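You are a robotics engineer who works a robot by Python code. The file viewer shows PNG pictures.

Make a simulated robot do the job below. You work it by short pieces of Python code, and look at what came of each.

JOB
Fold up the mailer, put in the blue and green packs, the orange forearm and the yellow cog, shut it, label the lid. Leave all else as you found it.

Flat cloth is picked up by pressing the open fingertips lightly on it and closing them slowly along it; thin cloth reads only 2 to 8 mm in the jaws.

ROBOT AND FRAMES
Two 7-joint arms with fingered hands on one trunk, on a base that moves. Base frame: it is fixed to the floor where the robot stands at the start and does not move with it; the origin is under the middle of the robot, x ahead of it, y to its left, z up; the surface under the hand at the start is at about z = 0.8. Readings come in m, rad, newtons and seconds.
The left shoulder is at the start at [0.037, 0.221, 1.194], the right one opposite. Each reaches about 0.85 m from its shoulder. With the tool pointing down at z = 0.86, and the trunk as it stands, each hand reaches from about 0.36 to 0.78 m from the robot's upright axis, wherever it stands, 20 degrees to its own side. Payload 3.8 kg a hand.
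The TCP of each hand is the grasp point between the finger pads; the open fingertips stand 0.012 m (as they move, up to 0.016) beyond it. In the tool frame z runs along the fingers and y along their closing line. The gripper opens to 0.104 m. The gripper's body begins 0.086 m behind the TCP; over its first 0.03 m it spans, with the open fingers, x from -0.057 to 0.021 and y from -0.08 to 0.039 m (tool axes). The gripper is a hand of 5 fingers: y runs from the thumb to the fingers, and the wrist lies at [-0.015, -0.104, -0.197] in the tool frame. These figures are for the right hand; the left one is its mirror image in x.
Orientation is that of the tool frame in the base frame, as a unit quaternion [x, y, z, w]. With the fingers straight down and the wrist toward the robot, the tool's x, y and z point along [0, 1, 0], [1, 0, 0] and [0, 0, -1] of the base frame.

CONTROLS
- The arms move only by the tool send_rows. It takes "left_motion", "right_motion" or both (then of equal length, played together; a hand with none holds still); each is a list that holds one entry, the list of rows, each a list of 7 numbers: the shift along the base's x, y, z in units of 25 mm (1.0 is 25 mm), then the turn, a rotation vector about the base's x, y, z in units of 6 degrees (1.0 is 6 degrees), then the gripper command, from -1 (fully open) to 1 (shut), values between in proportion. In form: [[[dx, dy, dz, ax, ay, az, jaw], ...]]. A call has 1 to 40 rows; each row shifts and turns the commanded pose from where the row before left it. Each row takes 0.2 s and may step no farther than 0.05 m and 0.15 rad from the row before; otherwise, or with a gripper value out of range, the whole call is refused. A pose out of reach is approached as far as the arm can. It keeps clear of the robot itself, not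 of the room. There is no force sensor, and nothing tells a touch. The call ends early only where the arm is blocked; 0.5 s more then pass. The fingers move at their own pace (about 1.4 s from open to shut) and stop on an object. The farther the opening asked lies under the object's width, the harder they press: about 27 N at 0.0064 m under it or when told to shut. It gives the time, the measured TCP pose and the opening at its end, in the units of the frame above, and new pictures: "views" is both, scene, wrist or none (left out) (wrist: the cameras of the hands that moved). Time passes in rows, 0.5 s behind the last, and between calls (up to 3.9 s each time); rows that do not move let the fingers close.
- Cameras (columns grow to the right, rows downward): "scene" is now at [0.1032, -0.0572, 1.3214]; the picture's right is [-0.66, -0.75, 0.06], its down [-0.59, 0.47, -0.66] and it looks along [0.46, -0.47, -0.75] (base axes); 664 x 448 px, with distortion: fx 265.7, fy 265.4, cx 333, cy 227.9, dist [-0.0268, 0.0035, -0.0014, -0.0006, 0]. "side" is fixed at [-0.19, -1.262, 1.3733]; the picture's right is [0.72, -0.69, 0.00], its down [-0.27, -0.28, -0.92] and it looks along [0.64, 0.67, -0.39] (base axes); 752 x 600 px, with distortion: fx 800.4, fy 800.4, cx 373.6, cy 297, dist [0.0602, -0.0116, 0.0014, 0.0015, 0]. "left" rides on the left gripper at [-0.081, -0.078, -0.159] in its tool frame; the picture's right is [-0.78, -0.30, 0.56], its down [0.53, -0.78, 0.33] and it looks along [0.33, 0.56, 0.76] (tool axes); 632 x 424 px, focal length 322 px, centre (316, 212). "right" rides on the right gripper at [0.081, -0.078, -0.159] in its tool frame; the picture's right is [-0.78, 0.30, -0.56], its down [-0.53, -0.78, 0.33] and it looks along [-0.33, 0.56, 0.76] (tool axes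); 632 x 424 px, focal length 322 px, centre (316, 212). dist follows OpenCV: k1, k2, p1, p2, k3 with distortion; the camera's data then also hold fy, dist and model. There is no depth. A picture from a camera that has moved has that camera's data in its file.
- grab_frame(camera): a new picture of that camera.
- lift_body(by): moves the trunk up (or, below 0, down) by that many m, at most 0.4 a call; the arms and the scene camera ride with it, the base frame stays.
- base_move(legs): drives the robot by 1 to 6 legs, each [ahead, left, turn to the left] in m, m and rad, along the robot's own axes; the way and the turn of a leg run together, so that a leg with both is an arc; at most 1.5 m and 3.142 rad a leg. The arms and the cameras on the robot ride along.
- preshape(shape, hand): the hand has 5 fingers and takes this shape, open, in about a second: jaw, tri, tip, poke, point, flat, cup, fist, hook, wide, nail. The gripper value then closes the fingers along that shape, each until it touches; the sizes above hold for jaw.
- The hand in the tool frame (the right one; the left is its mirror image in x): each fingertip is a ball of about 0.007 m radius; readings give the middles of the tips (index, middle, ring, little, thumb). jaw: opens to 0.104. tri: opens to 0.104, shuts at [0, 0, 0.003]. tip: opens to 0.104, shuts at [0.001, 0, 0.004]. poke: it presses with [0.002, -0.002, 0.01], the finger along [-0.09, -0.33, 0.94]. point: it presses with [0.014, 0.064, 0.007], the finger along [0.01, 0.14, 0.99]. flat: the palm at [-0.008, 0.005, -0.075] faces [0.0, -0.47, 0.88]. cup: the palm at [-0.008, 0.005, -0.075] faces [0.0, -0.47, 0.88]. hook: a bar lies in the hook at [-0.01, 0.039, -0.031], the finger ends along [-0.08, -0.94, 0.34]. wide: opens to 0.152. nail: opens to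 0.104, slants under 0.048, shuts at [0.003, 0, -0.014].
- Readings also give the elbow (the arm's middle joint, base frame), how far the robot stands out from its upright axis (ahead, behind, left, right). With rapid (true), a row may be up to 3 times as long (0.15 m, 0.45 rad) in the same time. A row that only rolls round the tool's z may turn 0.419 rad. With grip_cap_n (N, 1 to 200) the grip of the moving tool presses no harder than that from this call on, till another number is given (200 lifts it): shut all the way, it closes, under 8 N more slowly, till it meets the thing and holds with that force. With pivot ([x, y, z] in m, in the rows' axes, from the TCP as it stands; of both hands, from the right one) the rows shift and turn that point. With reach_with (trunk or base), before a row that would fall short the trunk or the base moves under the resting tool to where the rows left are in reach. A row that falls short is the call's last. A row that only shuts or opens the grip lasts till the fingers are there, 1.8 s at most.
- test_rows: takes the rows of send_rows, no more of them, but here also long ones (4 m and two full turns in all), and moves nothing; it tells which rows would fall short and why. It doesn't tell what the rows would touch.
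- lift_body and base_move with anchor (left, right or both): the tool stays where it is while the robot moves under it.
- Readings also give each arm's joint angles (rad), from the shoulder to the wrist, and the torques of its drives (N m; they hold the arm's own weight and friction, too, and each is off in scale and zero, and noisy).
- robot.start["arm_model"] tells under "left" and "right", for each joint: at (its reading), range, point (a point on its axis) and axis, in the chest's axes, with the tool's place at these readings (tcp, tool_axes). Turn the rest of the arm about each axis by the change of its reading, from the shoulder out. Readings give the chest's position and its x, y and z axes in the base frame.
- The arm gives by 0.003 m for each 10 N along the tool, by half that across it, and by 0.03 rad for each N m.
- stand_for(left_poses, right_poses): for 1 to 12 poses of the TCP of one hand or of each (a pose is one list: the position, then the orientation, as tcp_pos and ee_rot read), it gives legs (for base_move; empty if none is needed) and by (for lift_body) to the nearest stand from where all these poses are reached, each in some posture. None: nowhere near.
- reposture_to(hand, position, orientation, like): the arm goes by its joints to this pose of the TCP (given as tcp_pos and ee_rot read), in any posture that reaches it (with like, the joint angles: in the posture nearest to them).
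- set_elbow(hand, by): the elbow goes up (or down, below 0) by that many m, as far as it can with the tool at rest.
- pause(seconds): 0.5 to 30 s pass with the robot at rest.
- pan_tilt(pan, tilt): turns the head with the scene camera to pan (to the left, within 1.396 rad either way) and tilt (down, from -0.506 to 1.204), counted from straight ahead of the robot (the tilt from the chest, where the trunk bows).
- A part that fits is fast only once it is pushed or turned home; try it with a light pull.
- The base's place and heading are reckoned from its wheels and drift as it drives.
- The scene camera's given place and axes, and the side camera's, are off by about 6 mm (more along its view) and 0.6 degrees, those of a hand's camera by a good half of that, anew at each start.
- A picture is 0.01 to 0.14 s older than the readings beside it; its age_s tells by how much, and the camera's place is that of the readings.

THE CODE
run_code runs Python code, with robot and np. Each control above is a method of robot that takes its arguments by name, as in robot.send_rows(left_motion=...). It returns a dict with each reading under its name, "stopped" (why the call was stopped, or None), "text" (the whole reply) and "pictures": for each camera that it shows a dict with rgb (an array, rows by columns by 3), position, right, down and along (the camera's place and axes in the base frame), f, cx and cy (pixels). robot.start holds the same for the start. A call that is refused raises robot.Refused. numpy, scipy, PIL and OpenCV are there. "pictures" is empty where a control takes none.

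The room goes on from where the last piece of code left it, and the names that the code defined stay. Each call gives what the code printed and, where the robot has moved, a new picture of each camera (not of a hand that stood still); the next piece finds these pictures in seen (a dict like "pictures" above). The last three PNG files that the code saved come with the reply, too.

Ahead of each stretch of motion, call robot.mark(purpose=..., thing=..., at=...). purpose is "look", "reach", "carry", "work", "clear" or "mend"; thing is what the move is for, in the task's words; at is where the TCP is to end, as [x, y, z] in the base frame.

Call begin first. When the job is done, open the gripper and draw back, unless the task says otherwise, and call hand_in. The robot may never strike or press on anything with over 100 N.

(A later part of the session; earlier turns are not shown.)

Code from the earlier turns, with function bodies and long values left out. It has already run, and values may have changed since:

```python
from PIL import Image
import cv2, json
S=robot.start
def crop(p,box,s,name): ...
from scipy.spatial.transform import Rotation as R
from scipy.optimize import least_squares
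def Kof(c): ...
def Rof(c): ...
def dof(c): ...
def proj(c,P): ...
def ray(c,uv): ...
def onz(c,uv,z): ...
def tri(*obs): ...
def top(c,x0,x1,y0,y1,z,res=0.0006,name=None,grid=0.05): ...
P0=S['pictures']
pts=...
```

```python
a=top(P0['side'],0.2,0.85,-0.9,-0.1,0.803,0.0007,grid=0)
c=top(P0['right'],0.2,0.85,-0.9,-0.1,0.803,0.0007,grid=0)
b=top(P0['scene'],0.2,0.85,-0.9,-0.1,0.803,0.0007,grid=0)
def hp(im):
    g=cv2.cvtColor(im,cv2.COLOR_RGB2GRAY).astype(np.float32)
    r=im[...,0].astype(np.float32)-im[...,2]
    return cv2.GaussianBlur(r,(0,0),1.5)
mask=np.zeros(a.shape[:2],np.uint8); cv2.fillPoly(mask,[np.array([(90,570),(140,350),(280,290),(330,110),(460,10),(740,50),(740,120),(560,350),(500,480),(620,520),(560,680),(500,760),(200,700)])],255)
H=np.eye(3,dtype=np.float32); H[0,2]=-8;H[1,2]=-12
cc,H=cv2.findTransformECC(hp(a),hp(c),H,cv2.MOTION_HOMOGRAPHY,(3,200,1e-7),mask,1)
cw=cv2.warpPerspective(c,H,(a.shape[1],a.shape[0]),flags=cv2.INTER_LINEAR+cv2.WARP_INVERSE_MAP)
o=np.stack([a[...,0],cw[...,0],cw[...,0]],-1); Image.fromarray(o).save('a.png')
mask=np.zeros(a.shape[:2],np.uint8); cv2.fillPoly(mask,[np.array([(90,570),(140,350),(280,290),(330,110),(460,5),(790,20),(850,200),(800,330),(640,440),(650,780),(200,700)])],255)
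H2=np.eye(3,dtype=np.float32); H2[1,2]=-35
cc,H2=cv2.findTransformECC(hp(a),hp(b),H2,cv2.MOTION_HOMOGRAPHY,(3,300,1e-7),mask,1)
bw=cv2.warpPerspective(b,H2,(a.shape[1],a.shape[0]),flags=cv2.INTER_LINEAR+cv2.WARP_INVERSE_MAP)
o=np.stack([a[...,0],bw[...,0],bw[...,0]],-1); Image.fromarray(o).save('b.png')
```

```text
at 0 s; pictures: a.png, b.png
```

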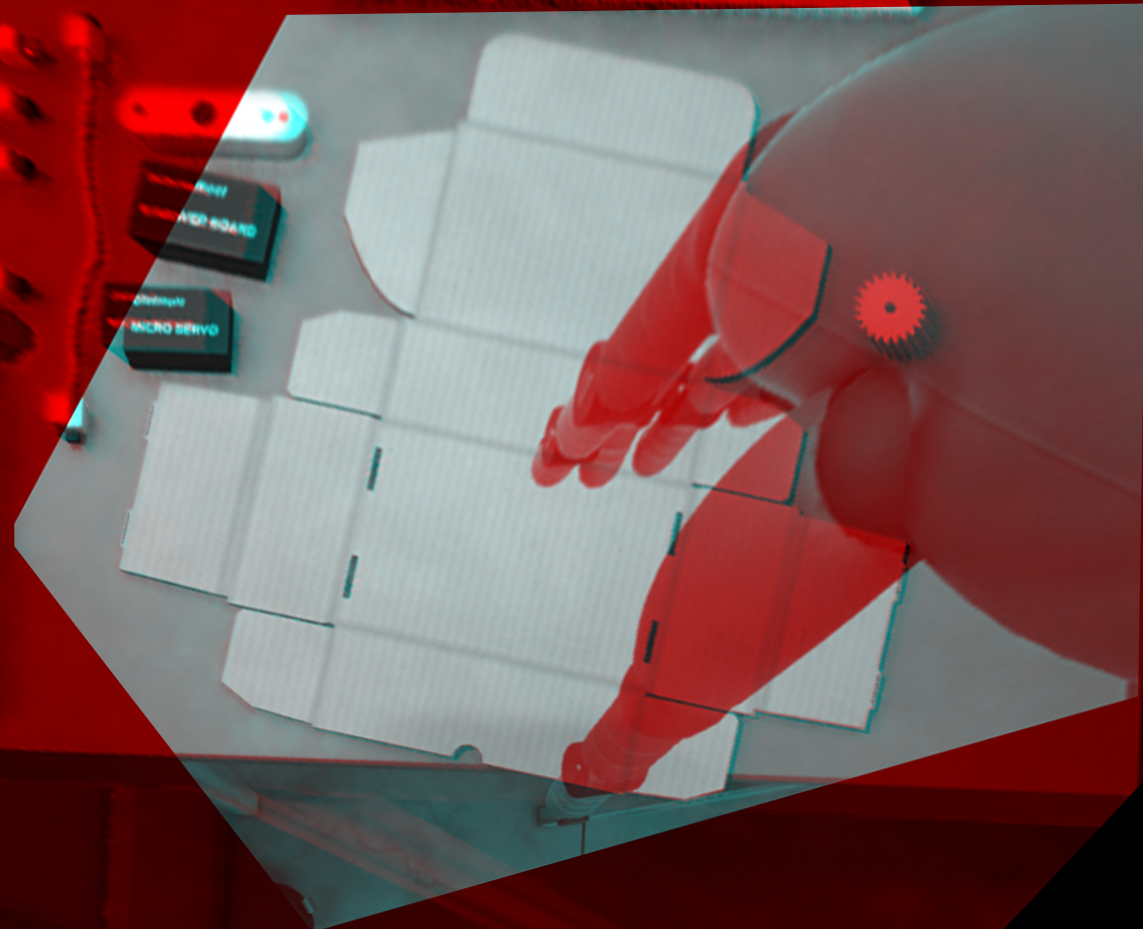

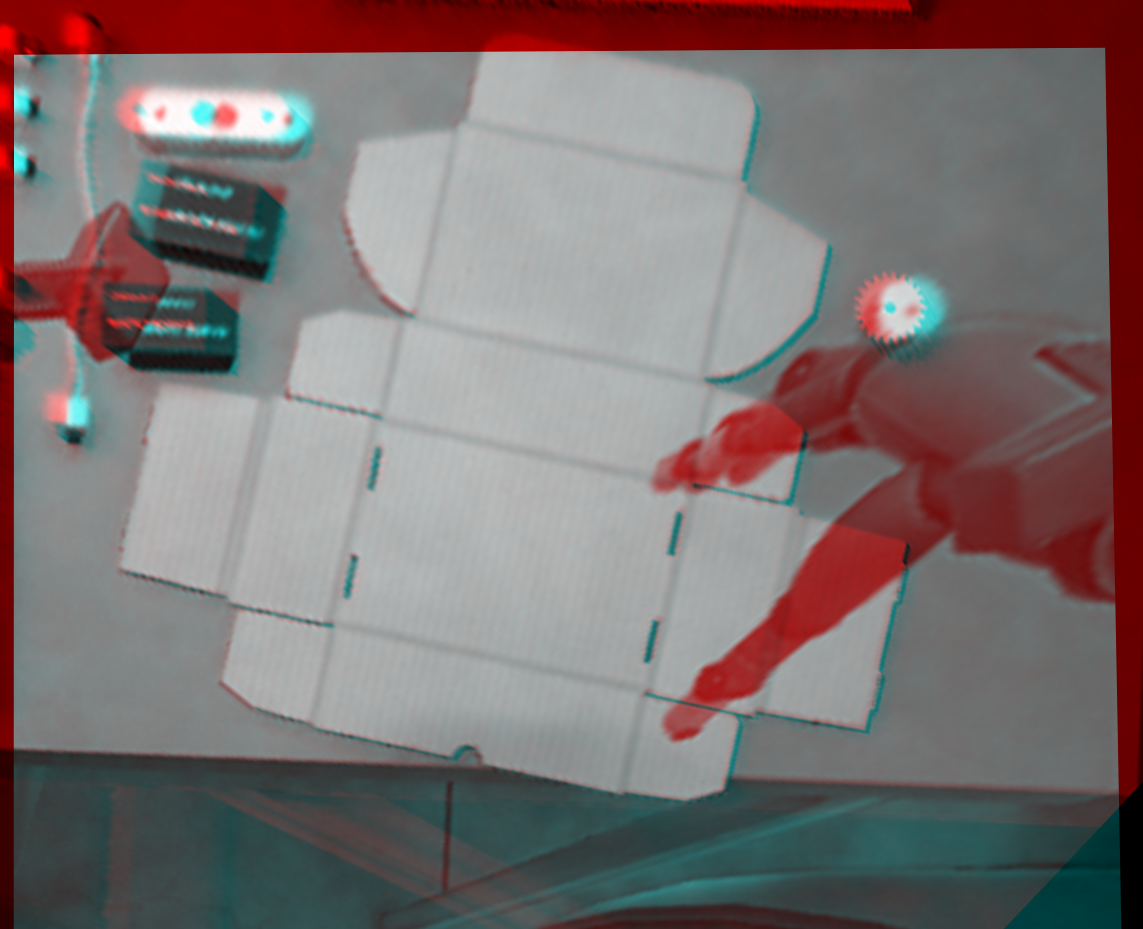

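```python
def adj(c,p):
    c=dict(c); Rm=Rof(c)@R.from_rotvec(p[3:6]).as_matrix().T
    c['position']=np.array(c['position'])+p[:3]; c['right'],c['down'],c['along']=Rm; return c
def g2w(px): px=np.asarray(px,float); return np.stack([0.85-px[...,1]*0.0007,-0.1-px[...,0]*0.0007,np.full(px.shape[:-1],0.803)],-1)
G=np.array([(130,560),(160,390),(350,570),(370,460),(360,150),(490,40),(700,70),(450,300),(320,720),(500,620),(520,450),(860,725)],float)
def app(H,p): q=np.c_[p,np.ones(len(p))]@H.T; return q[:,:2]/q[:,2:]
obs={'side':proj(P0['side'],g2w(G)),'right':proj(P0['right'],g2w(app(H,G))),'scene':proj(P0['scene'],g2w(app(H2,G)))}
names=['side','right','scene']; sig={'side':[.005]*3+[.008]*3,'scene':[.005]*3+[.008]*3,'right':[.003]*3+[.004]*3}
def res(p):
    r=[]; z=p[18]; X=np.c_[p[19:].reshape(-1,2),np.full(len(G),z)]
    for i,n in enumerate(names):
        q=p[6*i:6*i+6]; r+=list((proj(adj(P0[n],q),X)-obs[n]).ravel()/0.4)+list(q/np.array(sig[n]))
    r.append((z-0.802)/0.01); return np.array(r)
sol=least_squares(res,np.r_[np.zeros(18),0.802,g2w(G)[:,:2].ravel()])
print(sol.x[:18].reshape(3,6),sol.x[18],np.abs(sol.fun).max())
sideC=adj(P0['side'],sol.x[:6]); ZB=sol.x[18]
def topf(c,O,yaw,u0,u1,v0,v1,z,res=0.0005,name=None,grid=0.05):
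    us=np.arange(u1,u0,-res); vs=np.arange(v1,v0,-res); U,V=np.meshgrid(us,vs,indexing='ij')
    cs,sn=np.cos(yaw),np.sin(yaw)
    uv=proj(c,np.stack([O[0]+cs*U-sn*V,O[1]+sn*U+cs*V,np.full_like(U,z)],-1)).astype(np.float32)
    im=cv2.remap(c['rgb'],uv[...,0],uv[...,1],cv2.INTER_CUBIC).copy()
    if grid:
        for x in np.arange(np.ceil(u0/grid)*grid,u1,grid):
            r=int(round((u1-x)/res)); cv2.putText(im,f'{x:.2f}',(2,r+4),0,0.4,(255,255,0),1)
            for y in np.arange(np.ceil(v0/grid)*grid,v1,grid):
                cv2.drawMarker(im,(int(round((v1-y)/res)),r),(0,255,255),cv2.MARKER_CROSS,5,1)
        for y in np.arange(np.ceil(v0/grid)*grid,v1,grid):
            cv2.putText(im,f'{y:.2f}',(int((v1-y)/res)-18,12),0,0.4,(255,255,0),1)
    if name: Image.fromarray(im).save(name)
    return im
sl=[onz(sideC,proj(P0['side'],g2w(np.array(p))),ZB) for p in [(350,577),(374,468),(651,641),(674,533)]]
O=np.mean(sl,0); d=(sl[0]+sl[1]-sl[2]-sl[3])/2; yaw=np.arctan2(d[1],d[0])-np.pi/2; print(O,np.degrees(yaw),np.linalg.norm(d))
topf(sideC,O,yaw,-0.2,0.4,-0.3,0.3,ZB,0.0005,'a.png');
```

```text
[[-0.0032 -0.0005 -0.0006  0.0046 -0.0057 -0.0039]
 [ 0.0004  0.0011  0.0007 -0.0005 -0.0061  0.002 ]
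 [ 0.002  -0.0026 -0.0023  0.004   0.0098  0.0033]] 0.8057778185010309 1.535633432567613
[ 0.4697 -0.453   0.8058] -12.609901035028944 0.21877174889836581
at 0 s; pictures: a.png
```

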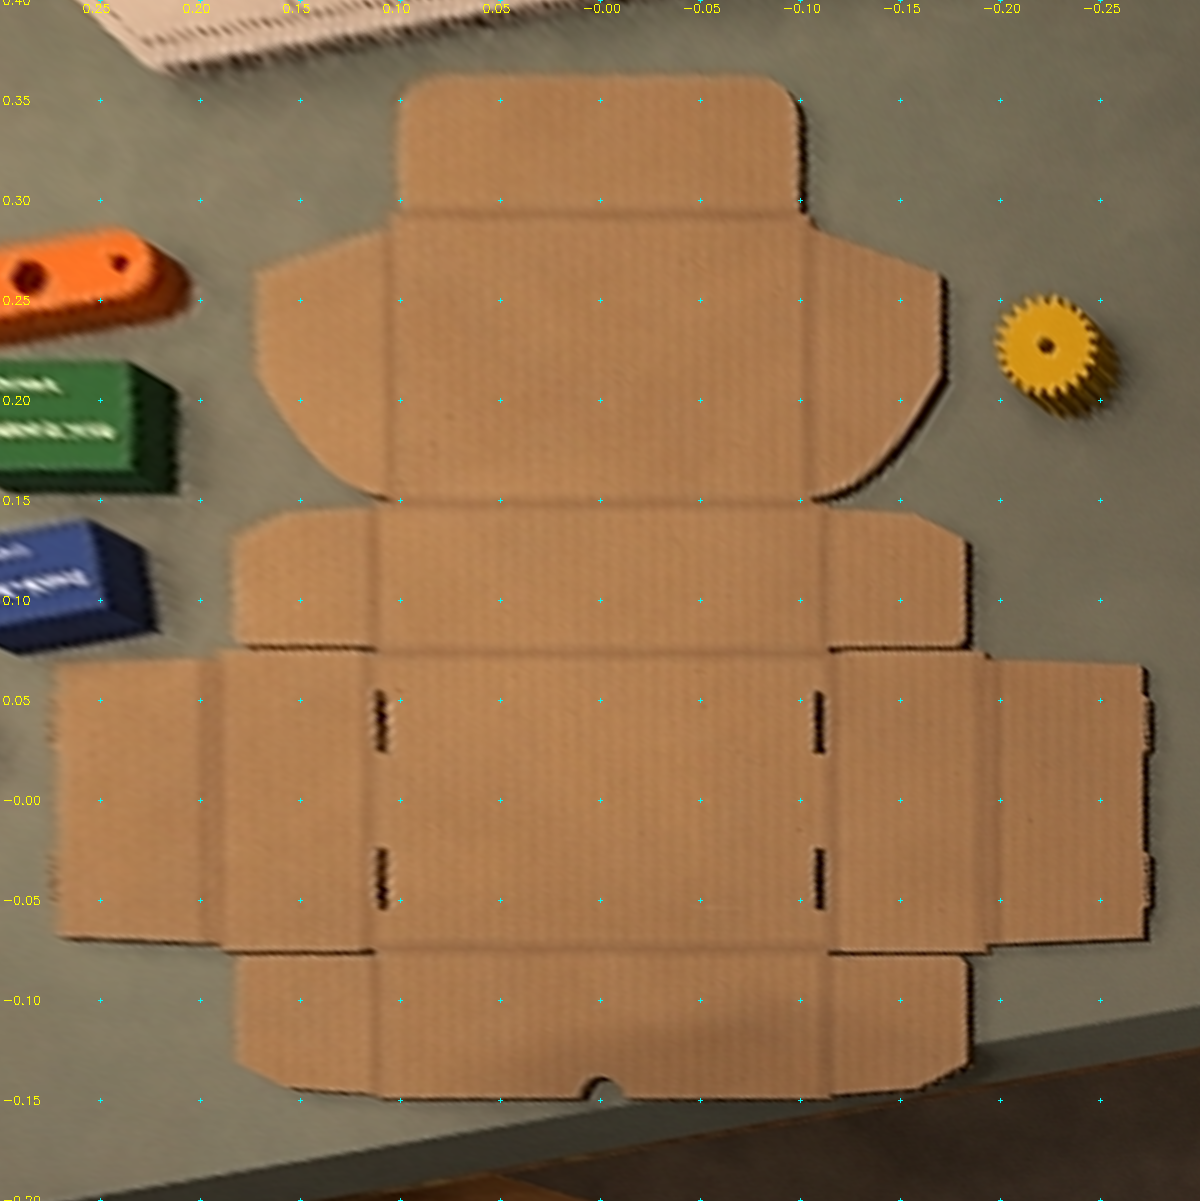

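```python
AM=S['arm_model']
def fk(h,q):
    m=AM[h]; Rm=np.eye(3); t=np.zeros(3); pts=[]; axs=[]
    for i in range(7):
        a=np.array(m['axis'][i]); a=a/np.linalg.norm(a); p=np.array(m['point'][i])
        pts.append(Rm@p+t); axs.append(Rm@a)
        Ri=R.from_rotvec(a*(q[i]-m['at'][i])).as_matrix()
        t=Rm@(p-Ri@p)+t; Rm=Rm@Ri
    T=np.array(m['tool_axes']).T
    return Rm@np.array(m['tcp'])+t, Rm@T, np.array(pts), np.array(axs)
def chest(st): return np.array(st['chest position']),np.array(st['chest axes']).T
cp,cR=chest(S)
for h in ('left','right'):
    p,Rm,pts,axs=fk(h,S[h+'_joint angles']); print(cp+cR@p,S[h+'_tcp_pos'],cp+cR@pts[3],S[h+'_elbow'])
    print('joints in tool frame',[(Rm.T@(x-p)).round(3) for x in pts[4:]],Rm.T@axs[6])
def ik(h,P,Rw,q0,cp,cR,it=60):
    m=AM[h]; lo,hi=np.array(m['range']).T; lo=lo+0.04; hi=hi-0.04
    Pt=cR.T@(np.array(P)-cp); Rt=cR.T@Rw; q=np.clip(np.array(q0,float),lo,hi)
    for k in range(it):
        p,Rm,pts,axs=fk(h,q)
        e=np.r_[Pt-p,0.2*R.from_matrix(Rt@Rm.T).as_rotvec()]
        if np.linalg.norm(e)<3e-4: break
        J=np.vstack([np.cross(axs,p-pts).T,0.2*axs.T])
        free=np.ones(7,bool)
        for _ in range(3):
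            Jf=J*free; dq=Jf.T@np.linalg.solve(Jf@Jf.T+1e-4*np.eye(6),e)
            bad=((q<=lo)&(dq<0))|((q>=hi)&(dq>0))
            if not bad.any(): break
            free&=~bad
        dq*=min(1,0.35/max(1e-9,np.abs(dq).max())); q=np.clip(q+dq,lo,hi)
    return q,np.linalg.norm(e)
R0=np.array([[0,1,0],[1,0,0],[0,0,-1.]])
def Rz(a): return R.from_euler('z',a,degrees=True).as_matrix()
def Ry(a): return R.from_euler('y',a,degrees=True).as_matrix()
def Rx(a): return R.from_euler('x',a,degrees=True).as_matrix()
# yaw: heading of thumb->fingers line; pitch>0: fingers point forward (wrist lower); roll about heading
def ori(yaw,pitch=0,roll=0): return Rz(yaw)@Rx(roll)@Ry(-pitch)@R0
rng=np.random.default_rng(0)
def reach(h,P,Rw,cp=cp,cR=cR,n=6):
    lo,hi=np.array(AM[h]['range']).T; best=(None,9)
    for q0 in [S['left_joint angles'],S['right_joint angles']]+[rng.uniform(lo,hi) for _ in range(n)]:
        q,e=ik(h,P,Rw,q0,cp,cR,40)
        if e<best[1]: best=(q,e)
        if e<1e-3: break
    return best
for nm,P,o in [('front',(0.35,-0.09,0.81),ori(0,30)),('front2',(0.35,-0.09,0.81),ori(40,30)),('side lift',(0.5,-0.28,0.81),ori(90,40)),('side lift0',(0.5,-0.28,0.81),ori(90,0)),('pinch',(0.5,-0.11,0.83),ori(90,0)),('flap',(0.74,-0.17,0.81),ori(90,30)),('flap0',(0.74,-0.17,0.81),ori(90,0)),('ear',(0.61,-0.19,0.81),ori(90,30)),('behind',(0.62,-0.05,0.85),ori(120,50)),('hold',(0.5,-0.05,0.81),ori(60,0))]:
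    q,e=reach('right',P,o); print(nm,q.round(2),round(e,4),(cp+cR@fk('right',q)[2][3]).round(2))
```

```text
[ 0.4297 -0.023   0.9231] [0.4305, -0.0234, 0.9228] [0.2225 0.2679 0.9724] [0.2257, 0.2679, 0.9719]
joints in tool frame [array([ 0.199, -0.159, -0.084]), array([ 0.015, -0.104, -0.197]), array([ 0.015, -0.071, -0.153])] [-0.0001 -0.6018 -0.7986]
[ 0.3304 -0.4094  0.9719] [0.3306, -0.4106, 0.9715] [ 0.0078 -0.412   1.4156] [0.0092, -0.4106, 1.4165]
joints in tool frame [array([-0.023, -0.244, -0.371]), array([-0.015, -0.104, -0.197]), array([-0.015, -0.071, -0.153])] [0.0001 0.6018 0.7986]
front [ 0.28  0.84 -1.32  2.27 -0.81 -1.34  1.57] 0.0 [ 0.08 -0.42  0.98]
front2 [-0.    1.13 -0.84  2.26 -0.62 -0.32  1.33] 0.0 [ 0.04 -0.48  1.05]
side lift [ 0.99  0.45 -0.08  0.19 -1.62  1.88  1.03] 0.0012 [ 0.26 -0.35  1.05]
side lift0 [ 0.82  0.85 -0.79  1.24  1.7  -1.37 -1.46] 0.0 [ 0.19 -0.43  1.05]
pinch [ 0.91  0.64 -0.94  1.43  1.53 -1.25 -1.07] 0.0 [ 0.23 -0.38  1.04]
flap [ 1.42 -0.01  2.29  0.42  1.98  1.41  0.93] 0.1234 [ 0.32 -0.24  1.11]
flap0 [ 1.33  0.11 -0.89  0.15  1.52 -1.27 -1.75] 0.1046 [ 0.32 -0.23  1.12]
ear [1.23 0.02 1.54 0.42 2.82 1.78 1.02] 0.0362 [ 0.3  -0.26  1.07]
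behind [ 1.3  -0.2   1.52  0.42  2.82  1.97  0.96] 0.104 [ 0.31 -0.19  1.09]
hold [ 0.82  0.61 -1.    1.63  1.09 -0.98 -0.29] 0.0002 [ 0.22 -0.37  1.02]
at 0 s; pictures: none, as the robot has not moved
```

```python
crop(S['pictures']['scene'],(200,180,470,448),4,'a.png')
for nm,uv in [('leg1',(279,386)),('leg2',(394,291))]: print(nm,onz(P0['scene'],uv,0))
for uv in [(357,404),(335,392),(300,405),(262,440)]: print('base',[onz(P0['scene'],uv,z).round(2) for z in (0.15,0.3)])
print(onz(P0['side'],(68,532),0),onz(P0['right'],(35,278),0))
print(tri((P0['side'],(180,400)),(P0['scene'],(262,322))))
for d in (0.5,0.55):
    pass
def quat(Rm): return list(R.from_matrix(Rm).as_quat())
def b2w(u,v,z): return np.array([O[0],O[1],0.803])+Rz(np.degrees(yaw))@np.array([u,v,z])
Y=np.degrees(yaw)
print(robot.stand_for(right_poses=[list(b2w(0.185,-0.156,0.01))+quat(ori(50+Y,30)),list(b2w(-0.15,-0.09,0.01))+quat(ori(20+Y,30)),list(b2w(0,-0.275,0.01))+quat(ori(90+Y,30))],left_poses=[list(b2w(0,0.05,0.01))+quat(ori(-50+Y,0))])['text'])
```

```text
leg1 [ 0.3791 -0.099   0.    ]
leg2 [ 0.3519 -0.8454  0.    ]
base [array([ 0.11, -0.28,  0.15]), array([ 0.11, -0.25,  0.3 ])]
base [array([ 0.19, -0.24,  0.15]), array([ 0.18, -0.22,  0.3 ])]
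base [array([ 0.25, -0.12,  0.15]), array([ 0.23, -0.11,  0.3 ])]
base [array([0.25, 0.04, 0.15]), array([0.23, 0.03, 0.3 ])]
[0.4061 0.5061 0.    ] [ 0.3709 -0.1276  0.    ]
(array([ 0.4042, -0.1308,  0.6492]), [7.2, 4.8])
legs: [[0.075, -0.375, 0.0]]
by: 0.0
at 0 s; pictures: scene, side, a.png
```

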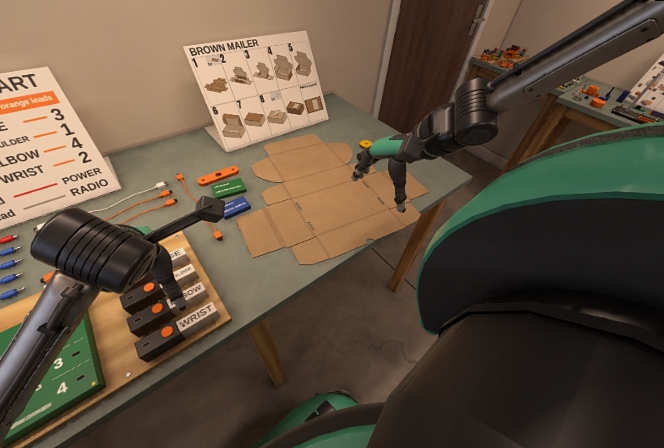

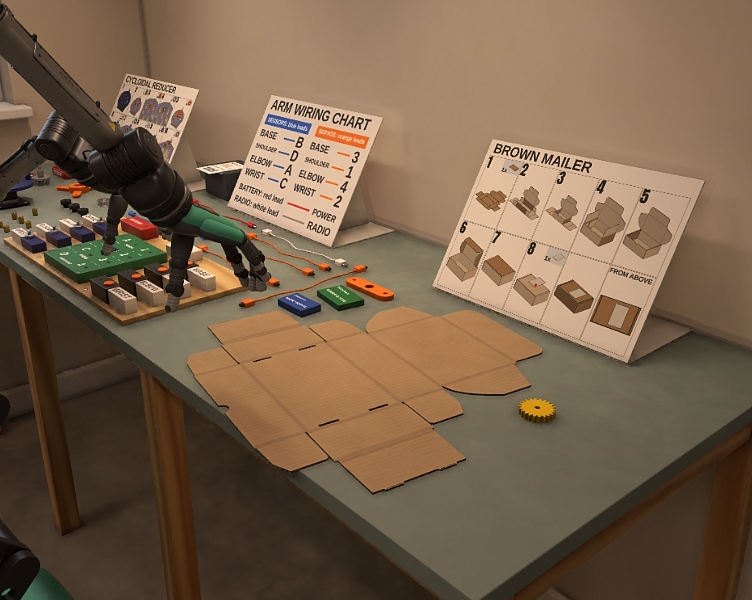

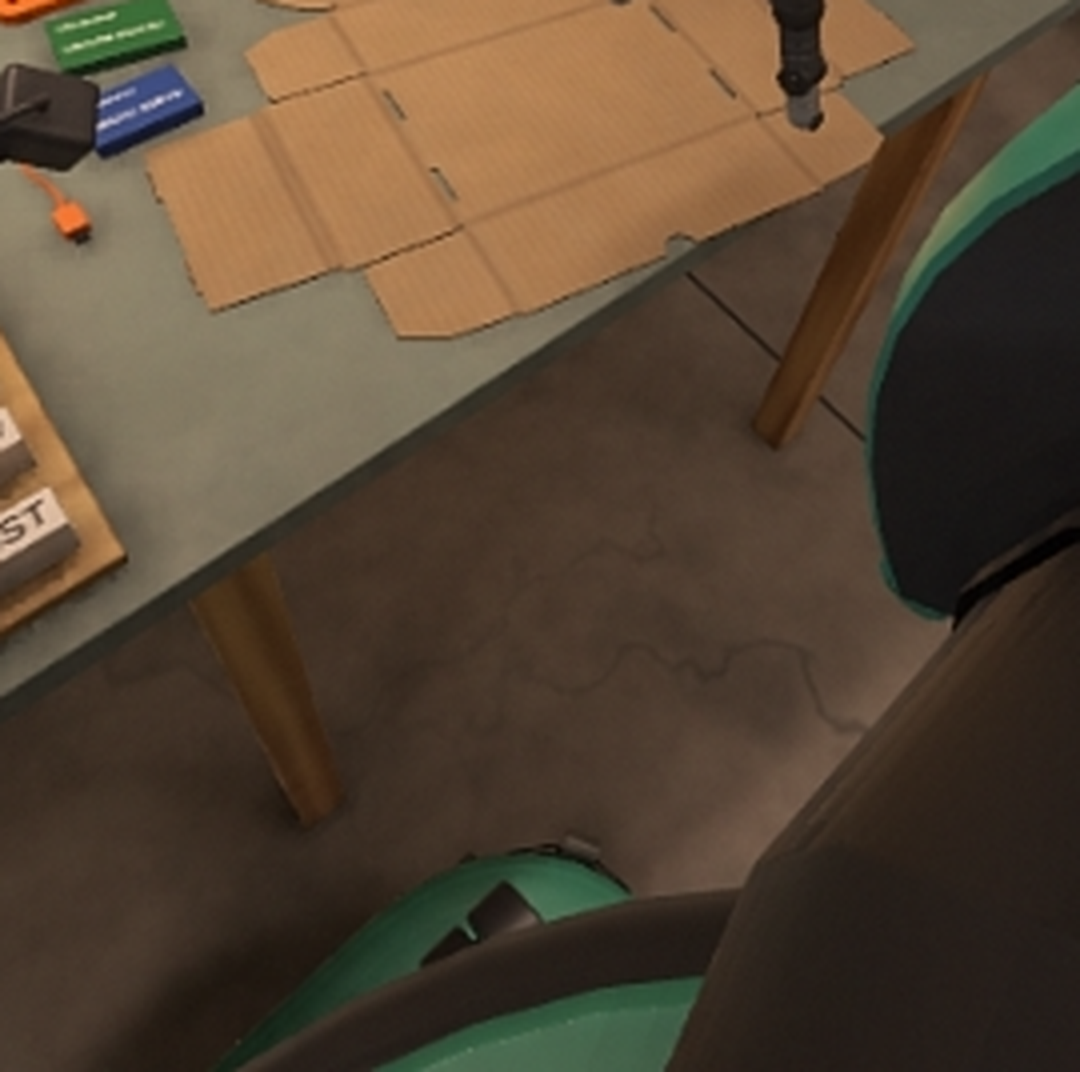

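```python
def leg_to(st,x,y,th):
    x0,y0,h=st['robot x, y, heading']; d=Rz(np.degrees(-h))[:2,:2]@np.array([x-x0,y-y0]); t=th-h
    if abs(t)<1e-4: return [float(d[0]),float(d[1]),0.0]
    V=np.array([[np.sin(t)/t,-(1-np.cos(t))/t],[(1-np.cos(t))/t,np.sin(t)/t]]); a=np.linalg.solve(V,d); return [float(a[0]),float(a[1]),float(t)]
tgt=b2w(-0.445,0,0); lg=leg_to(S,tgt[0],tgt[1],yaw); print(tgt,lg)
robot.mark(purpose='reach',thing='mailer',at=list(map(float,b2w(0,0,0.12))))
st=robot.base_move(legs=[lg]); print(st['text'])
st=robot.pan_tilt(pan=0.0,tilt=0.8)
print(st['text'])
```

```text
[ 0.0355 -0.3558  0.803 ] [0.07684259767618973, -0.34691098476448023, -0.2210842914118959]
time: 2.8
left_tcp_pos: [0.4542, -0.466, 0.9219]
left_ee_rot: [0.777, 0.63, 0.001, -0.001]
left_grip_width: 0.1034
left_shape: jaw
left_fingertips: [[-0.0063, 0.058, 0.003], [0.0111, 0.059, 0.0036], [0.0282, 0.0603, -0.0002], [0.0436, 0.0574, -0.0191], [0.0002, -0.0586, 0.0022]]
left_joint angles: [0.733, 0.243, -0.979, 2.04, 0.134, -1.831, 1.028]
left_joint torques: [11.36, -2.6, 5.22, 4.92, -0.58, 0.41, 0.18]
left_elbow: [0.3107, -0.1396, 0.9728]
right_tcp_pos: [0.2776, -0.8241, 0.9703]
right_ee_rot: [0.776, 0.63, 0.0, -0.001]
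right_grip_width: 0.1033
right_shape: jaw
right_fingertips: [[0.0069, 0.058, 0.0029], [-0.0112, 0.0587, 0.0041], [-0.0281, 0.0601, 0.0006], [-0.0434, 0.0563, -0.0189], [0.0005, -0.0589, 0.0024]]
right_joint angles: [0.311, 2.506, -0.848, 2.409, 1.246, -0.047, 0.887]
right_joint torques: [3.67, 9.78, 2.99, -2.76, 0.01, 0.74, 0.05]
right_elbow: [-0.0383, -0.7598, 1.4156]
trunk travel left (down, up): [-0.269, 0.187]
robot x, y, heading: [0.0374, -0.353, -0.208]
stands out: [0.506, 0.371, 0.363, 0.479]
chest position: [0.0365, -0.354, 1.1971]
chest axes: [[0.9744, -0.2044, -0.0937], [0.2054, 0.9787, 0.001], [0.0915, -0.0203, 0.9956]]
head pan, tilt: [-0.73, 0.782]
time: 4.3
left_tcp_pos: [0.455, -0.465, 0.9221]
left_ee_rot: [0.776, 0.63, 0.0, 0.0]
left_grip_width: 0.1034
left_shape: jaw
left_fingertips: [[-0.0063, 0.058, 0.003], [0.0111, 0.059, 0.0036], [0.0282, 0.0603, -0.0002], [0.0436, 0.0574, -0.0191], [0.0002, -0.0586, 0.0022]]
left_joint angles: [0.733, 0.243, -0.979, 2.04, 0.134, -1.831, 1.028]
left_joint torques: [10.94, -2.16, 5.18, 4.85, -0.57, 0.55, 0.21]
left_elbow: [0.3107, -0.1396, 0.9728]
right_tcp_pos: [0.2779, -0.8225, 0.9719]
right_ee_rot: [0.776, 0.63, 0.0, 0.0]
right_grip_width: 0.1033
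right_shape: jaw
right_fingertips: [[0.0069, 0.058, 0.0029], [-0.0112, 0.0587, 0.0041], [-0.0281, 0.0601, 0.0006], [-0.0434, 0.0563, -0.0189], [0.0005, -0.0589, 0.0024]]
right_joint angles: [0.311, 2.506, -0.848, 2.409, 1.246, -0.047, 0.887]
right_joint torques: [4.21, 9.89, 2.63, -2.79, -0.01, 0.61, 0.07]
right_elbow: [-0.0393, -0.7609, 1.4152]
trunk travel left (down, up): [-0.269, 0.187]
robot x, y, heading: [0.0374, -0.3527, -0.206]
stands out: [0.506, 0.371, 0.363, 0.478]
chest position: [0.0369, -0.3527, 1.197]
chest axes: [[0.9744, -0.2044, -0.0934], [0.2053, 0.9787, 0.0001], [0.0914, -0.0192, 0.9956]]
head pan, tilt: [0.0, 0.799]
at 4 s; pictures: scene, right, left, side
```

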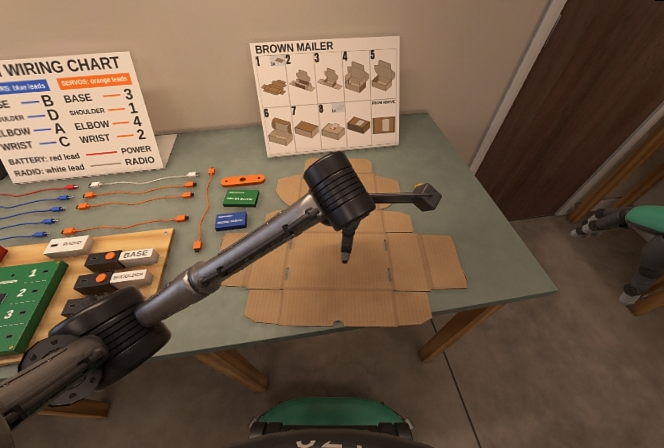

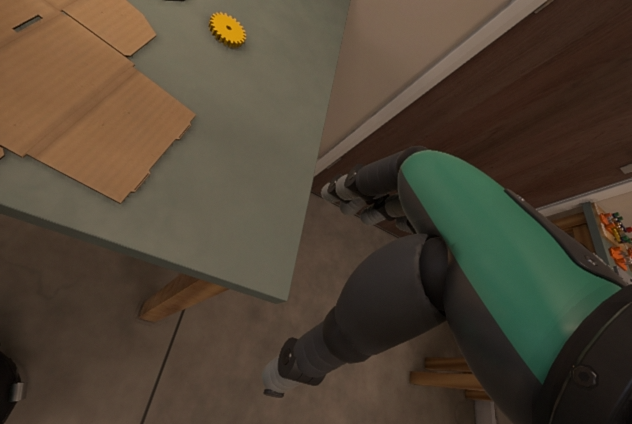

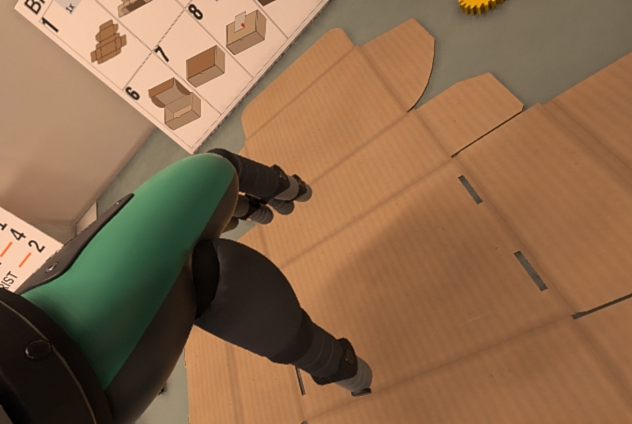

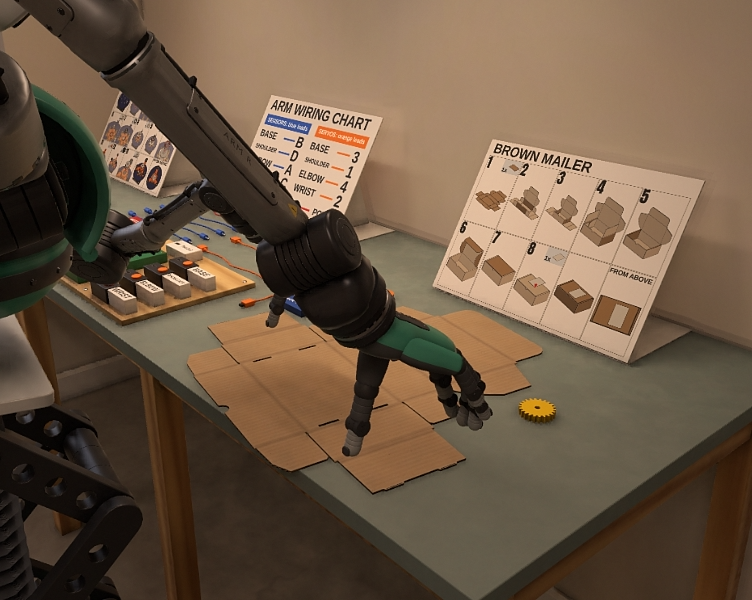

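```python
P1=dict(seen)
robot.mark(purpose='reach',thing='mailer',at=list(map(float,st['right_tcp_pos'])))
st=robot.preshape(shape='nail',hand='right')
st=robot.preshape(shape='nail',hand='left')
for k in ('right_fingertips','left_fingertips','right_grip_width'): print(st[k])
def grab(*cams):
    out={}
    for c in (cams or ('scene','side','left','right')):
        out[c]=robot.grab_frame(camera=c)['pictures'][c]
    return out
P2=grab()
crop(P2['side'],(300,300,520,480),5,'a.png')
crop(P2['right'],(230,120,480,420),3.5,'b.png')
```

```text
[[0.0009, 0.058, 0.0018], [-0.0092, -0.0033, -0.0469], [-0.025, -0.0061, -0.0549], [-0.0375, -0.0084, -0.061], [0.0005, -0.0599, 0.0018]]
[[-0.0012, 0.0585, 0.0027], [0.0093, -0.003, -0.0428], [0.0246, -0.0071, -0.0522], [0.0368, -0.0081, -0.0553], [0.0002, -0.0586, 0.0022]]
0.1038
at 6 s; pictures: scene, side, a.png, b.png
```

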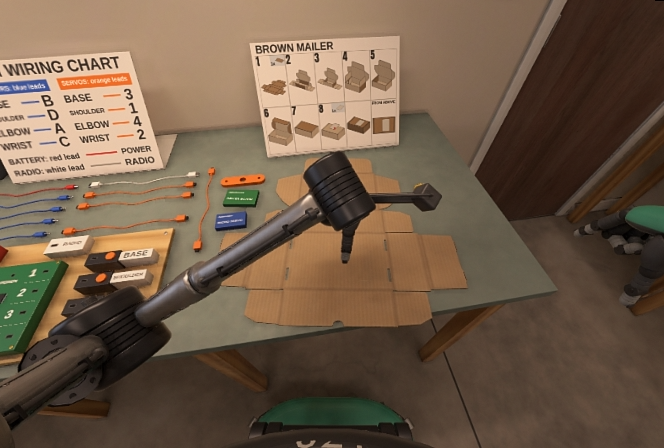

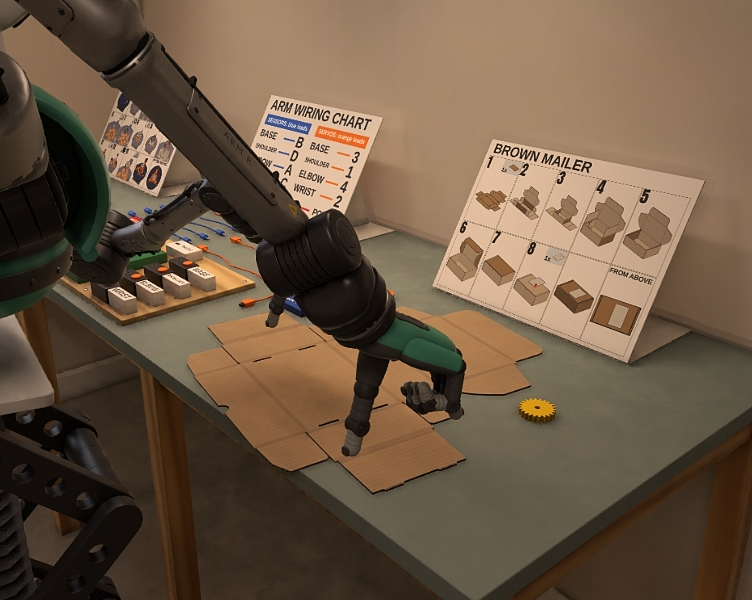

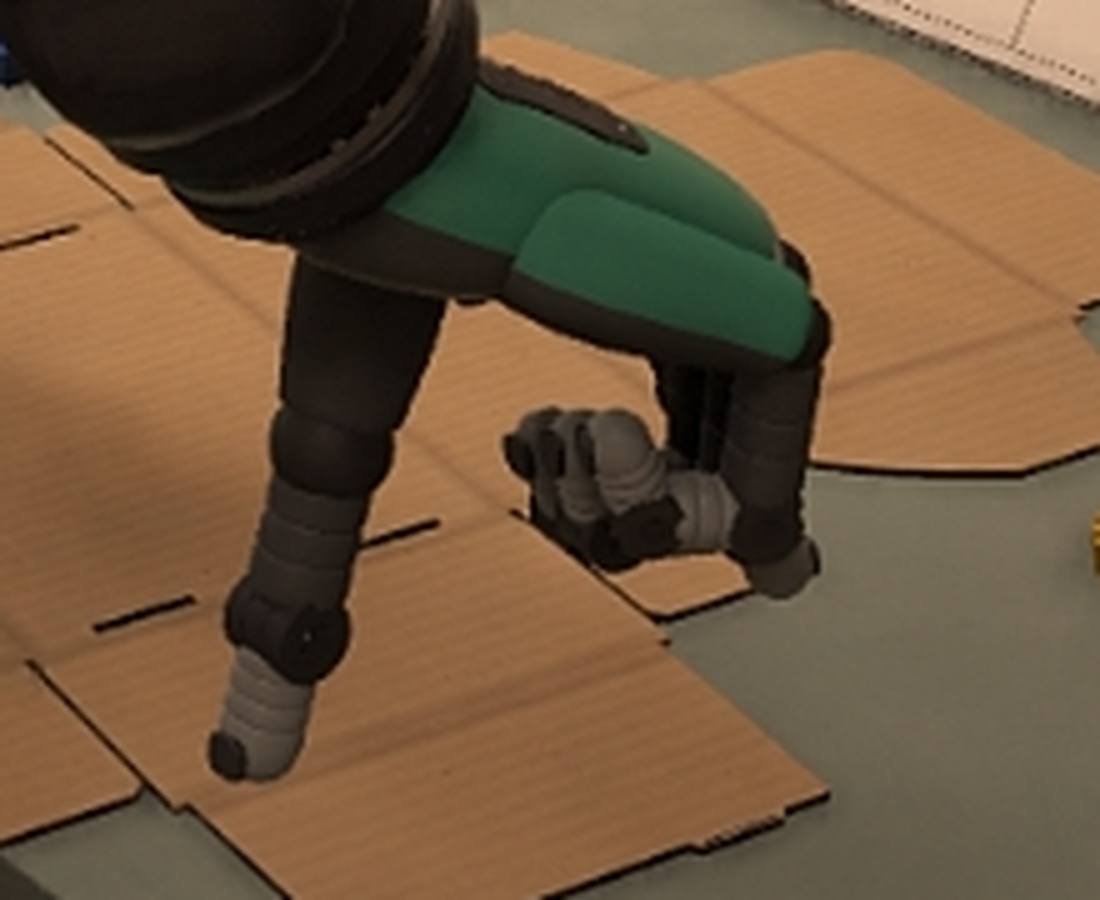

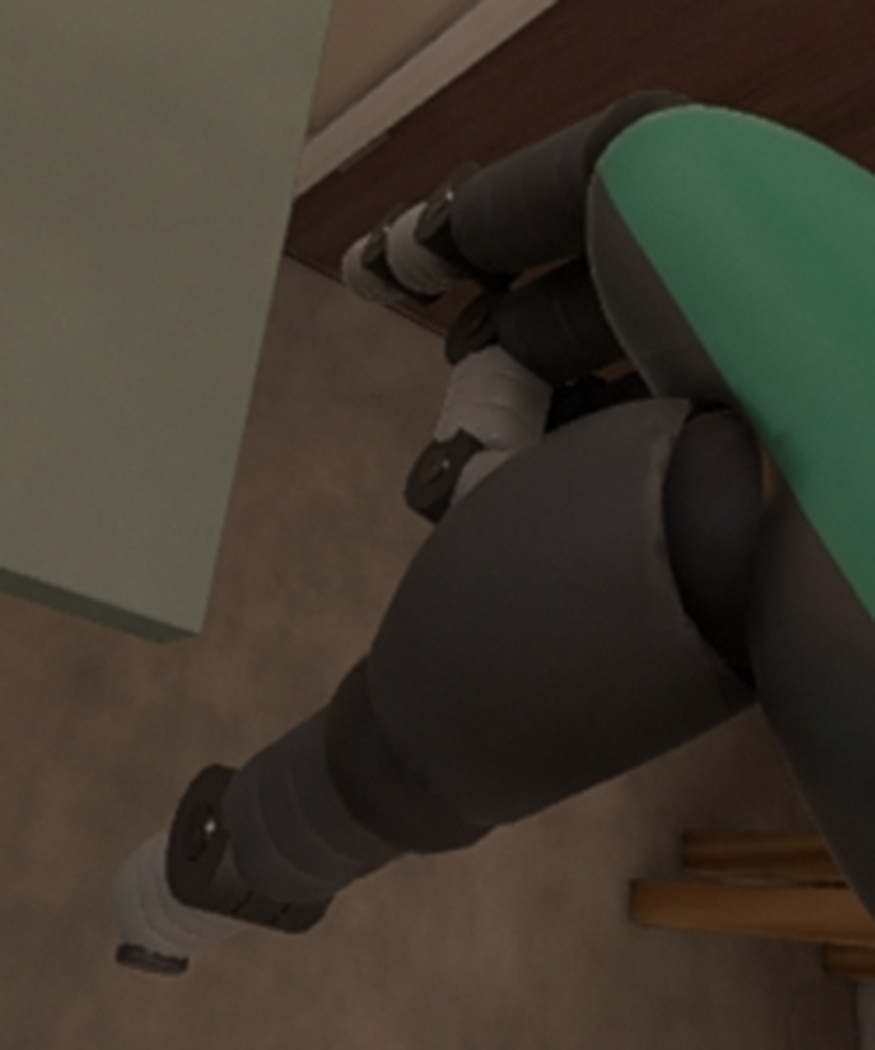

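```python
# template of the flat blank in its own frame
U0,U1,V0,V1,RS=-0.18,0.39,-0.3,0.3,0.001
TPL=topf(sideC,O,yaw,U0,U1,V0,V1,ZB,RS,grid=0)
def feat(im):
    f=im.astype(np.float32); ch=(f[...,0]-f[...,2])/(f.sum(-1)+30)*300; g=np.log(f.sum(-1)+20)
    g=(cv2.GaussianBlur(g,(0,0),1.2)-cv2.GaussianBlur(g,(0,0),6))*100
    return cv2.GaussianBlur(ch,(0,0),1.2)+0.6*g
def robotmask(im):
    f=cv2.GaussianBlur(im,(0,0),1.5).astype(float); ok=(f[...,0]>85)&(f[...,0]>=f[...,1]*0.93)
    ok=cv2.morphologyEx(ok.astype(np.uint8),cv2.MORPH_CLOSE,np.ones((9,9),np.uint8))
    return cv2.erode(ok,np.ones((13,13),np.uint8))
KP=np.array([(0.04,.109),(-.04,.109),(0.04,-.109),(-.04,-.109),(-.07,.27),(.068,.27),(-.07,-.27),(.068,-.27),(-.145,0),(-.132,.178),(-.132,-.178),(.132,.178),(.132,-.178),(.262,.168),(.262,-.168),(.29,.105),(.29,-.105),(.355,.093),(.355,-.093),(.149,.113),(.149,-.113),(-.076,.185),(-.076,-.185),(.076,.185),(.076,-.185),(-.076,.116),(-.076,-.116),(.076,.116),(.076,-.116)])
def match(c,O_,yaw_,z,w=18,s=22):
    im=topf(c,O_,yaw_,U0,U1,V0,V1,z,RS,grid=0); F=feat(im); T=feat(TPL); ok=robotmask(im); out=[]
    for u,v in KP:
        r=int(round((U1-u)/RS)); cc=int(round((V1-v)/RS))
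        t=T[r-w:r+w+1,cc-w:cc+w+1]; Fp=np.pad(F,s+w,mode='edge')[r:r+2*(s+w)+1,cc:cc+2*(s+w)+1]
        m=cv2.matchTemplate(Fp,t,cv2.TM_CCOEFF_NORMED); i,j=np.unravel_index(m.argmax(),m.shape)
        if m[i,j]<0.8 or min(i,j)<1 or max(i,j)>=2*s: continue
        di=0.5*(m[i-1,j]-m[i+1,j])/(m[i-1,j]-2*m[i,j]+m[i+1,j]); dj=0.5*(m[i,j-1]-m[i,j+1])/(m[i,j-1]-2*m[i,j]+m[i,j+1])
        rr,c2=r+i-s,cc+j-s
        if rr<w or c2<w or ok[rr-w:rr+w,c2-w:c2+w].mean()<0.85: continue
        uu,vv=U1-(rr+di)*RS,V1-(c2+dj)*RS
        P=np.array([O_[0],O_[1],z])+Rz(np.degrees(yaw_))@np.array([uu,vv,0])
        out.append(((U1-r*RS,V1-cc*RS),proj(c,P)))
    return out
def cadj(c,p):   # correction in the camera's own axes
    c=dict(c); Rm=Rof(c); c['position']=np.array(c['position'])+Rm.T@p[:3]
    c['right'],c['down'],c['along']=R.from_rotvec(p[3:6]).as_matrix().T@Rm; return c
views=[(0,'side',P0['side']),(0,'scene',P0['scene']),(0,'right',P0['right']),(0,'left',P0['left']),(1,'scene',P2['scene']),(1,'right',P2['right']),(1,'left',P2['left'])]
M=[match(c,O,yaw,ZB,s=28) for _,_,c in views]; print([len(m) for m in M])
CN=['side','scene','right','left']; SG={'side':[.005,.005,.008,.008,.008,.008],'scene':[.005,.005,.008,.008,.008,.008],'right':[.003,.003,.004,.004,.004,.004],'left':[.003,.003,.004,.004,.004,.004]}
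def res(p,show=False):
    r=[]; z,sc=p[24],p[25]
    for (k,n,c),m in zip(views,M):
        if not m: continue
        b=p[26+3*k:29+3*k]; uv=np.array([x[0] for x in m])*sc
        X=np.c_[uv,np.zeros(len(uv))]@Rz(np.degrees(b[2])).T+np.array([b[0],b[1],z])
        e=proj(cadj(c,p[6*CN.index(n):][:6]),X)-np.array([x[1] for x in m]); r+=list(e.ravel()/0.6)
        if show: print(k,n,np.linalg.norm(e,axis=1).round(1))
    for i,n in enumerate(CN): r+=list(p[6*i:6*i+6]/np.array(SG[n]))
    r+=list((p[26:29]-p[29:32])/np.array([.01,.01,.01])); return np.array(r)
sol=least_squares(res,np.r_[np.zeros(24),ZB,1,O[:2],yaw,O[:2],yaw],loss='soft_l1'); res(sol.x,True)
print(sol.x[:24].reshape(4,6),sol.x[24:]); print(np.sqrt(np.diag(np.linalg.inv(sol.jac.T@sol.jac)))[24:])
```

```text
[26, 13, 12, 1, 14, 4, 10]
0 side [0.1 0.1 0.  0.1 0.  0.1 0.  0.  0.1 0.1 0.1 0.1 0.1 0.2 0.1 0.1 0.2 0.1 0.1 0.1 0.  0.  0.1 0.  0.  0.1]
0 scene [0.3 0.2 0.2 0.5 0.7 0.4 0.1 0.2 0.2 0.4 0.1 0.2 0.2]
0 right [0.3 0.6 0.6 1.1 1.  0.2 0.8 0.3 0.3 0.1 0.2 0.7]
0 left [2.7]
1 scene [0.1 0.1 0.1 0.5 0.6 0.2 0.7 0.2 0.2 0.7 0.3 0.3 0.2 0.3]
1 right [0.3 0.3 0.3 0.6]
1 left [0.5 0.5 0.6 0.7 0.8 0.7 0.8 0.5 0.4 0.5]
[[-0.0007  0.0021 -0.      0.007   0.0026  0.0002]
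 [ 0.0029 -0.0012  0.0082 -0.009   0.0027 -0.0035]
 [ 0.0019  0.0017 -0.0006  0.0049  0.0024 -0.0003]
 [-0.0008  0.0006 -0.0006 -0.0062  0.0005  0.0006]] [ 0.8068  0.9951  0.4674 -0.4556 -0.2189  0.4693 -0.4592 -0.218 ]
[0.0029 0.0045 0.0022 0.0024 0.0027 0.002  0.0016 0.0028]
at 6 s; pictures: none, as the robot has not moved
```

```python
CAL={n:sol.x[6*i:6*i+6].copy() for i,n in enumerate(CN)}; SC=sol.x[25]
b0,b1=sol.x[26:29].copy(),sol.x[29:32].copy()
DRIFT=[b0,b1]
def fix(n,c):
    c=cadj(c,CAL[n])
    if n=='side':
        a,b=DRIFT; Rm=Rz(np.degrees(b[2]-a[2]))
        c['position']=Rm@(c['position']-np.r_[a[:2],0])+np.r_[b[:2],0]
        for k in ('right','down','along'): c[k]=Rm@c[k]
    return c
def look(*cams): return {n:fix(n,c) for n,c in grab(*cams).items()}
BOX=dict(o=np.array([b1[0],b1[1],0.805]),yaw=np.degrees(b1[2]))   # z = table top
def W(p): return BOX['o']+np.asarray(p,float)@Rz(BOX['yaw']).T
def B(P): return (np.asarray(P,float)-BOX['o'])@Rz(BOX['yaw'])
def WO(y,p=0,r=0): return Rz(BOX['yaw'])@ori(y,p,r)
def meas(h,s=None):
    s=s or st; return np.array(s[h+'_tcp_pos']),R.from_quat(s[h+'_ee_rot']).as_matrix()
CMD={h:[*meas(h),-1.0] for h in ('left','right')}
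def jw(w): return float(np.clip(1-2*w/0.104,-1,1))
def wp(p,o,w=None,pt=(0,0,0),v=0.03,a=0.13,n=None,world=False):
    return dict(P=np.array(p,float) if world else W(p),R=o if isinstance(o,np.ndarray) else WO(*o),j=None if w is None else jw(w),pt=np.array(pt,float),v=v,a=a,n=n)
def poses(h,wps):
    P,Rm,j=CMD[h]; out=[]
    for w in wps:
        if isinstance(w,int): out+=[(P,Rm,j)]*w; continue
        A=P+Rm@w['pt']; rv=R.from_matrix(w['R']@Rm.T).as_rotvec(); j1=j if w['j'] is None else w['j']
        Pend=w['P']-w['R']@w['pt']
        n=w['n'] or max(1,int(np.ceil(max(np.linalg.norm(w['P']-A)/w['v'],np.linalg.norm(Pend-P)/0.045,np.linalg.norm(rv)/w['a'])-1e-6)))
        for k in range(1,n+1):
            Rk=R.from_rotvec(rv*k/n).as_matrix()@Rm; out.append((A+(w['P']-A)*k/n-Rk@w['pt'],Rk,j+(j1-j)*k/n))
        P,Rm,j=out[-1]
    return out
def torows(h,ps):
    P,Rm,j=CMD[h]; rows=[]
    for P1_,R1,j1 in ps:
        rows.append([float(x) for x in np.r_[(P1_-P)/0.025,R.from_matrix(R1@Rm.T).as_rotvec()/np.radians(6),j1]]); P,Rm=P1_,R1
    return rows
def plan(L,Rr):
    ps={h:poses(h,w) for h,w in (('left',L),('right',Rr)) if w}
    n=max(len(p) for p in ps.values())
    for h in ps: ps[h]+=[ps[h][-1]]*(n-len(ps[h]))
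    return ps,n
def test(L=None,Rr=None):
    ps,n=plan(L,Rr); step=int(np.ceil(n/40))
    kw={h+'_motion':[torows(h,p[::-1][::step][::-1])] for h,p in ps.items()}
    print(n,'rows:',robot.test_rows(**kw)['text'])
def tips(h,s=None):
    s=s or st; P,Rm=meas(h,s); return B(P+np.array(s[h+'_fingertips'])@Rm.T)
def report(hs=('left','right')):
    for h in hs:
        P,Rm=meas(h); t=tips(h)
        print(h,'tcp',B(P),'err mm',((P-CMD[h][0])@Rz(BOX['yaw'])*1000).round(1),'deg',np.degrees(R.from_matrix(Rm@CMD[h][1].T).magnitude()).round(1),'w',st[h+'_grip_width'],'\n   index',t[0],'thumb',t[4],'elbow',B(st[h+'_elbow']).round(2),'\n   q',st[h+'_joint angles'],'tau',st[h+'_joint torques'])
def go(L=None,Rr=None,rep=True,**kw):
    global st
    ps,n=plan(L,Rr)
    for i in range(0,n,40):
        st=robot.send_rows(**{h+'_motion':[torows(h,p[i:i+40])] for h,p in ps.items()},**kw)
        for h,p in ps.items(): CMD[h]=list(p[i:i+40][-1])
        if st['stopped']:
            print('STOPPED',st['stopped']); print(st['text'][:400]); report(ps.keys())
            for h in ps: CMD[h][:2]=meas(h)
            return False
    if rep: report(ps.keys())
    return True
def mark(purpose,thing,p): robot.mark(purpose=purpose,thing=thing,at=[float(x) for x in (W(p) if not isinstance(p,dict) else p['P']-p['R']@p['pt'])])
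report()
Lw=[wp((0.015,0.06,0.035),(-50,0),0.055)]
Rw=[wp((-0.165,-0.12,0.06),(25,20),0.03)]
test(Lw,Rw)
```

```text
left tcp [-0.0127 -0.0087  0.1171] err mm [0. 0. 0.] deg 0.0 w 0.1027 
   index [ 0.0458 -0.0093  0.1144] thumb [-0.0713 -0.0092  0.1149] elbow [-0.22  0.28  0.17] 
   q [0.733, 0.243, -0.979, 2.04, 0.133, -1.833, 1.028] tau [11.32, -2.43, 4.99, 4.83, -0.48, 0.53, 0.23]
right tcp [-0.1083 -0.3961  0.1669] err mm [0. 0. 0.] deg 0.0 w 0.1038 
   index [-0.0503 -0.3945  0.1651] thumb [-0.1682 -0.3962  0.1651] elbow [-0.43 -0.4   0.61] 
   q [0.311, 2.506, -0.848, 2.409, 1.246, -0.047, 0.887] tau [3.94, 9.89, 2.74, -2.74, -0.01, 0.55, 0.04]
11 rows: right hand would fall short: row 2, 3, 4, 5, 6, 7, 8, 9, 10, 11 (row 2: joint 4 at its end (1 is at the shoulder); short by 0.013 m and 0.017 rad; the last pose is in reach with the trunk moved by 0.05 m; with reach_with the robot looks for a place from which the rows are in reach)
left fingertips at the last pose, as now bent (base frame): [[0.523, -0.456, 0.837], [0.504, -0.397, 0.883], [0.516, -0.386, 0.892], [0.526, -0.379, 0.895], [0.47, -0.351, 0.838]]
right fingertips at the last pose, as now bent (base frame): [[0.336, -0.528, 0.882], [0.266, -0.554, 0.908], [0.263, -0.571, 0.914], [0.263, -0.584, 0.92], [0.228, -0.553, 0.842]]
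at 6 s; pictures: scene, side
```

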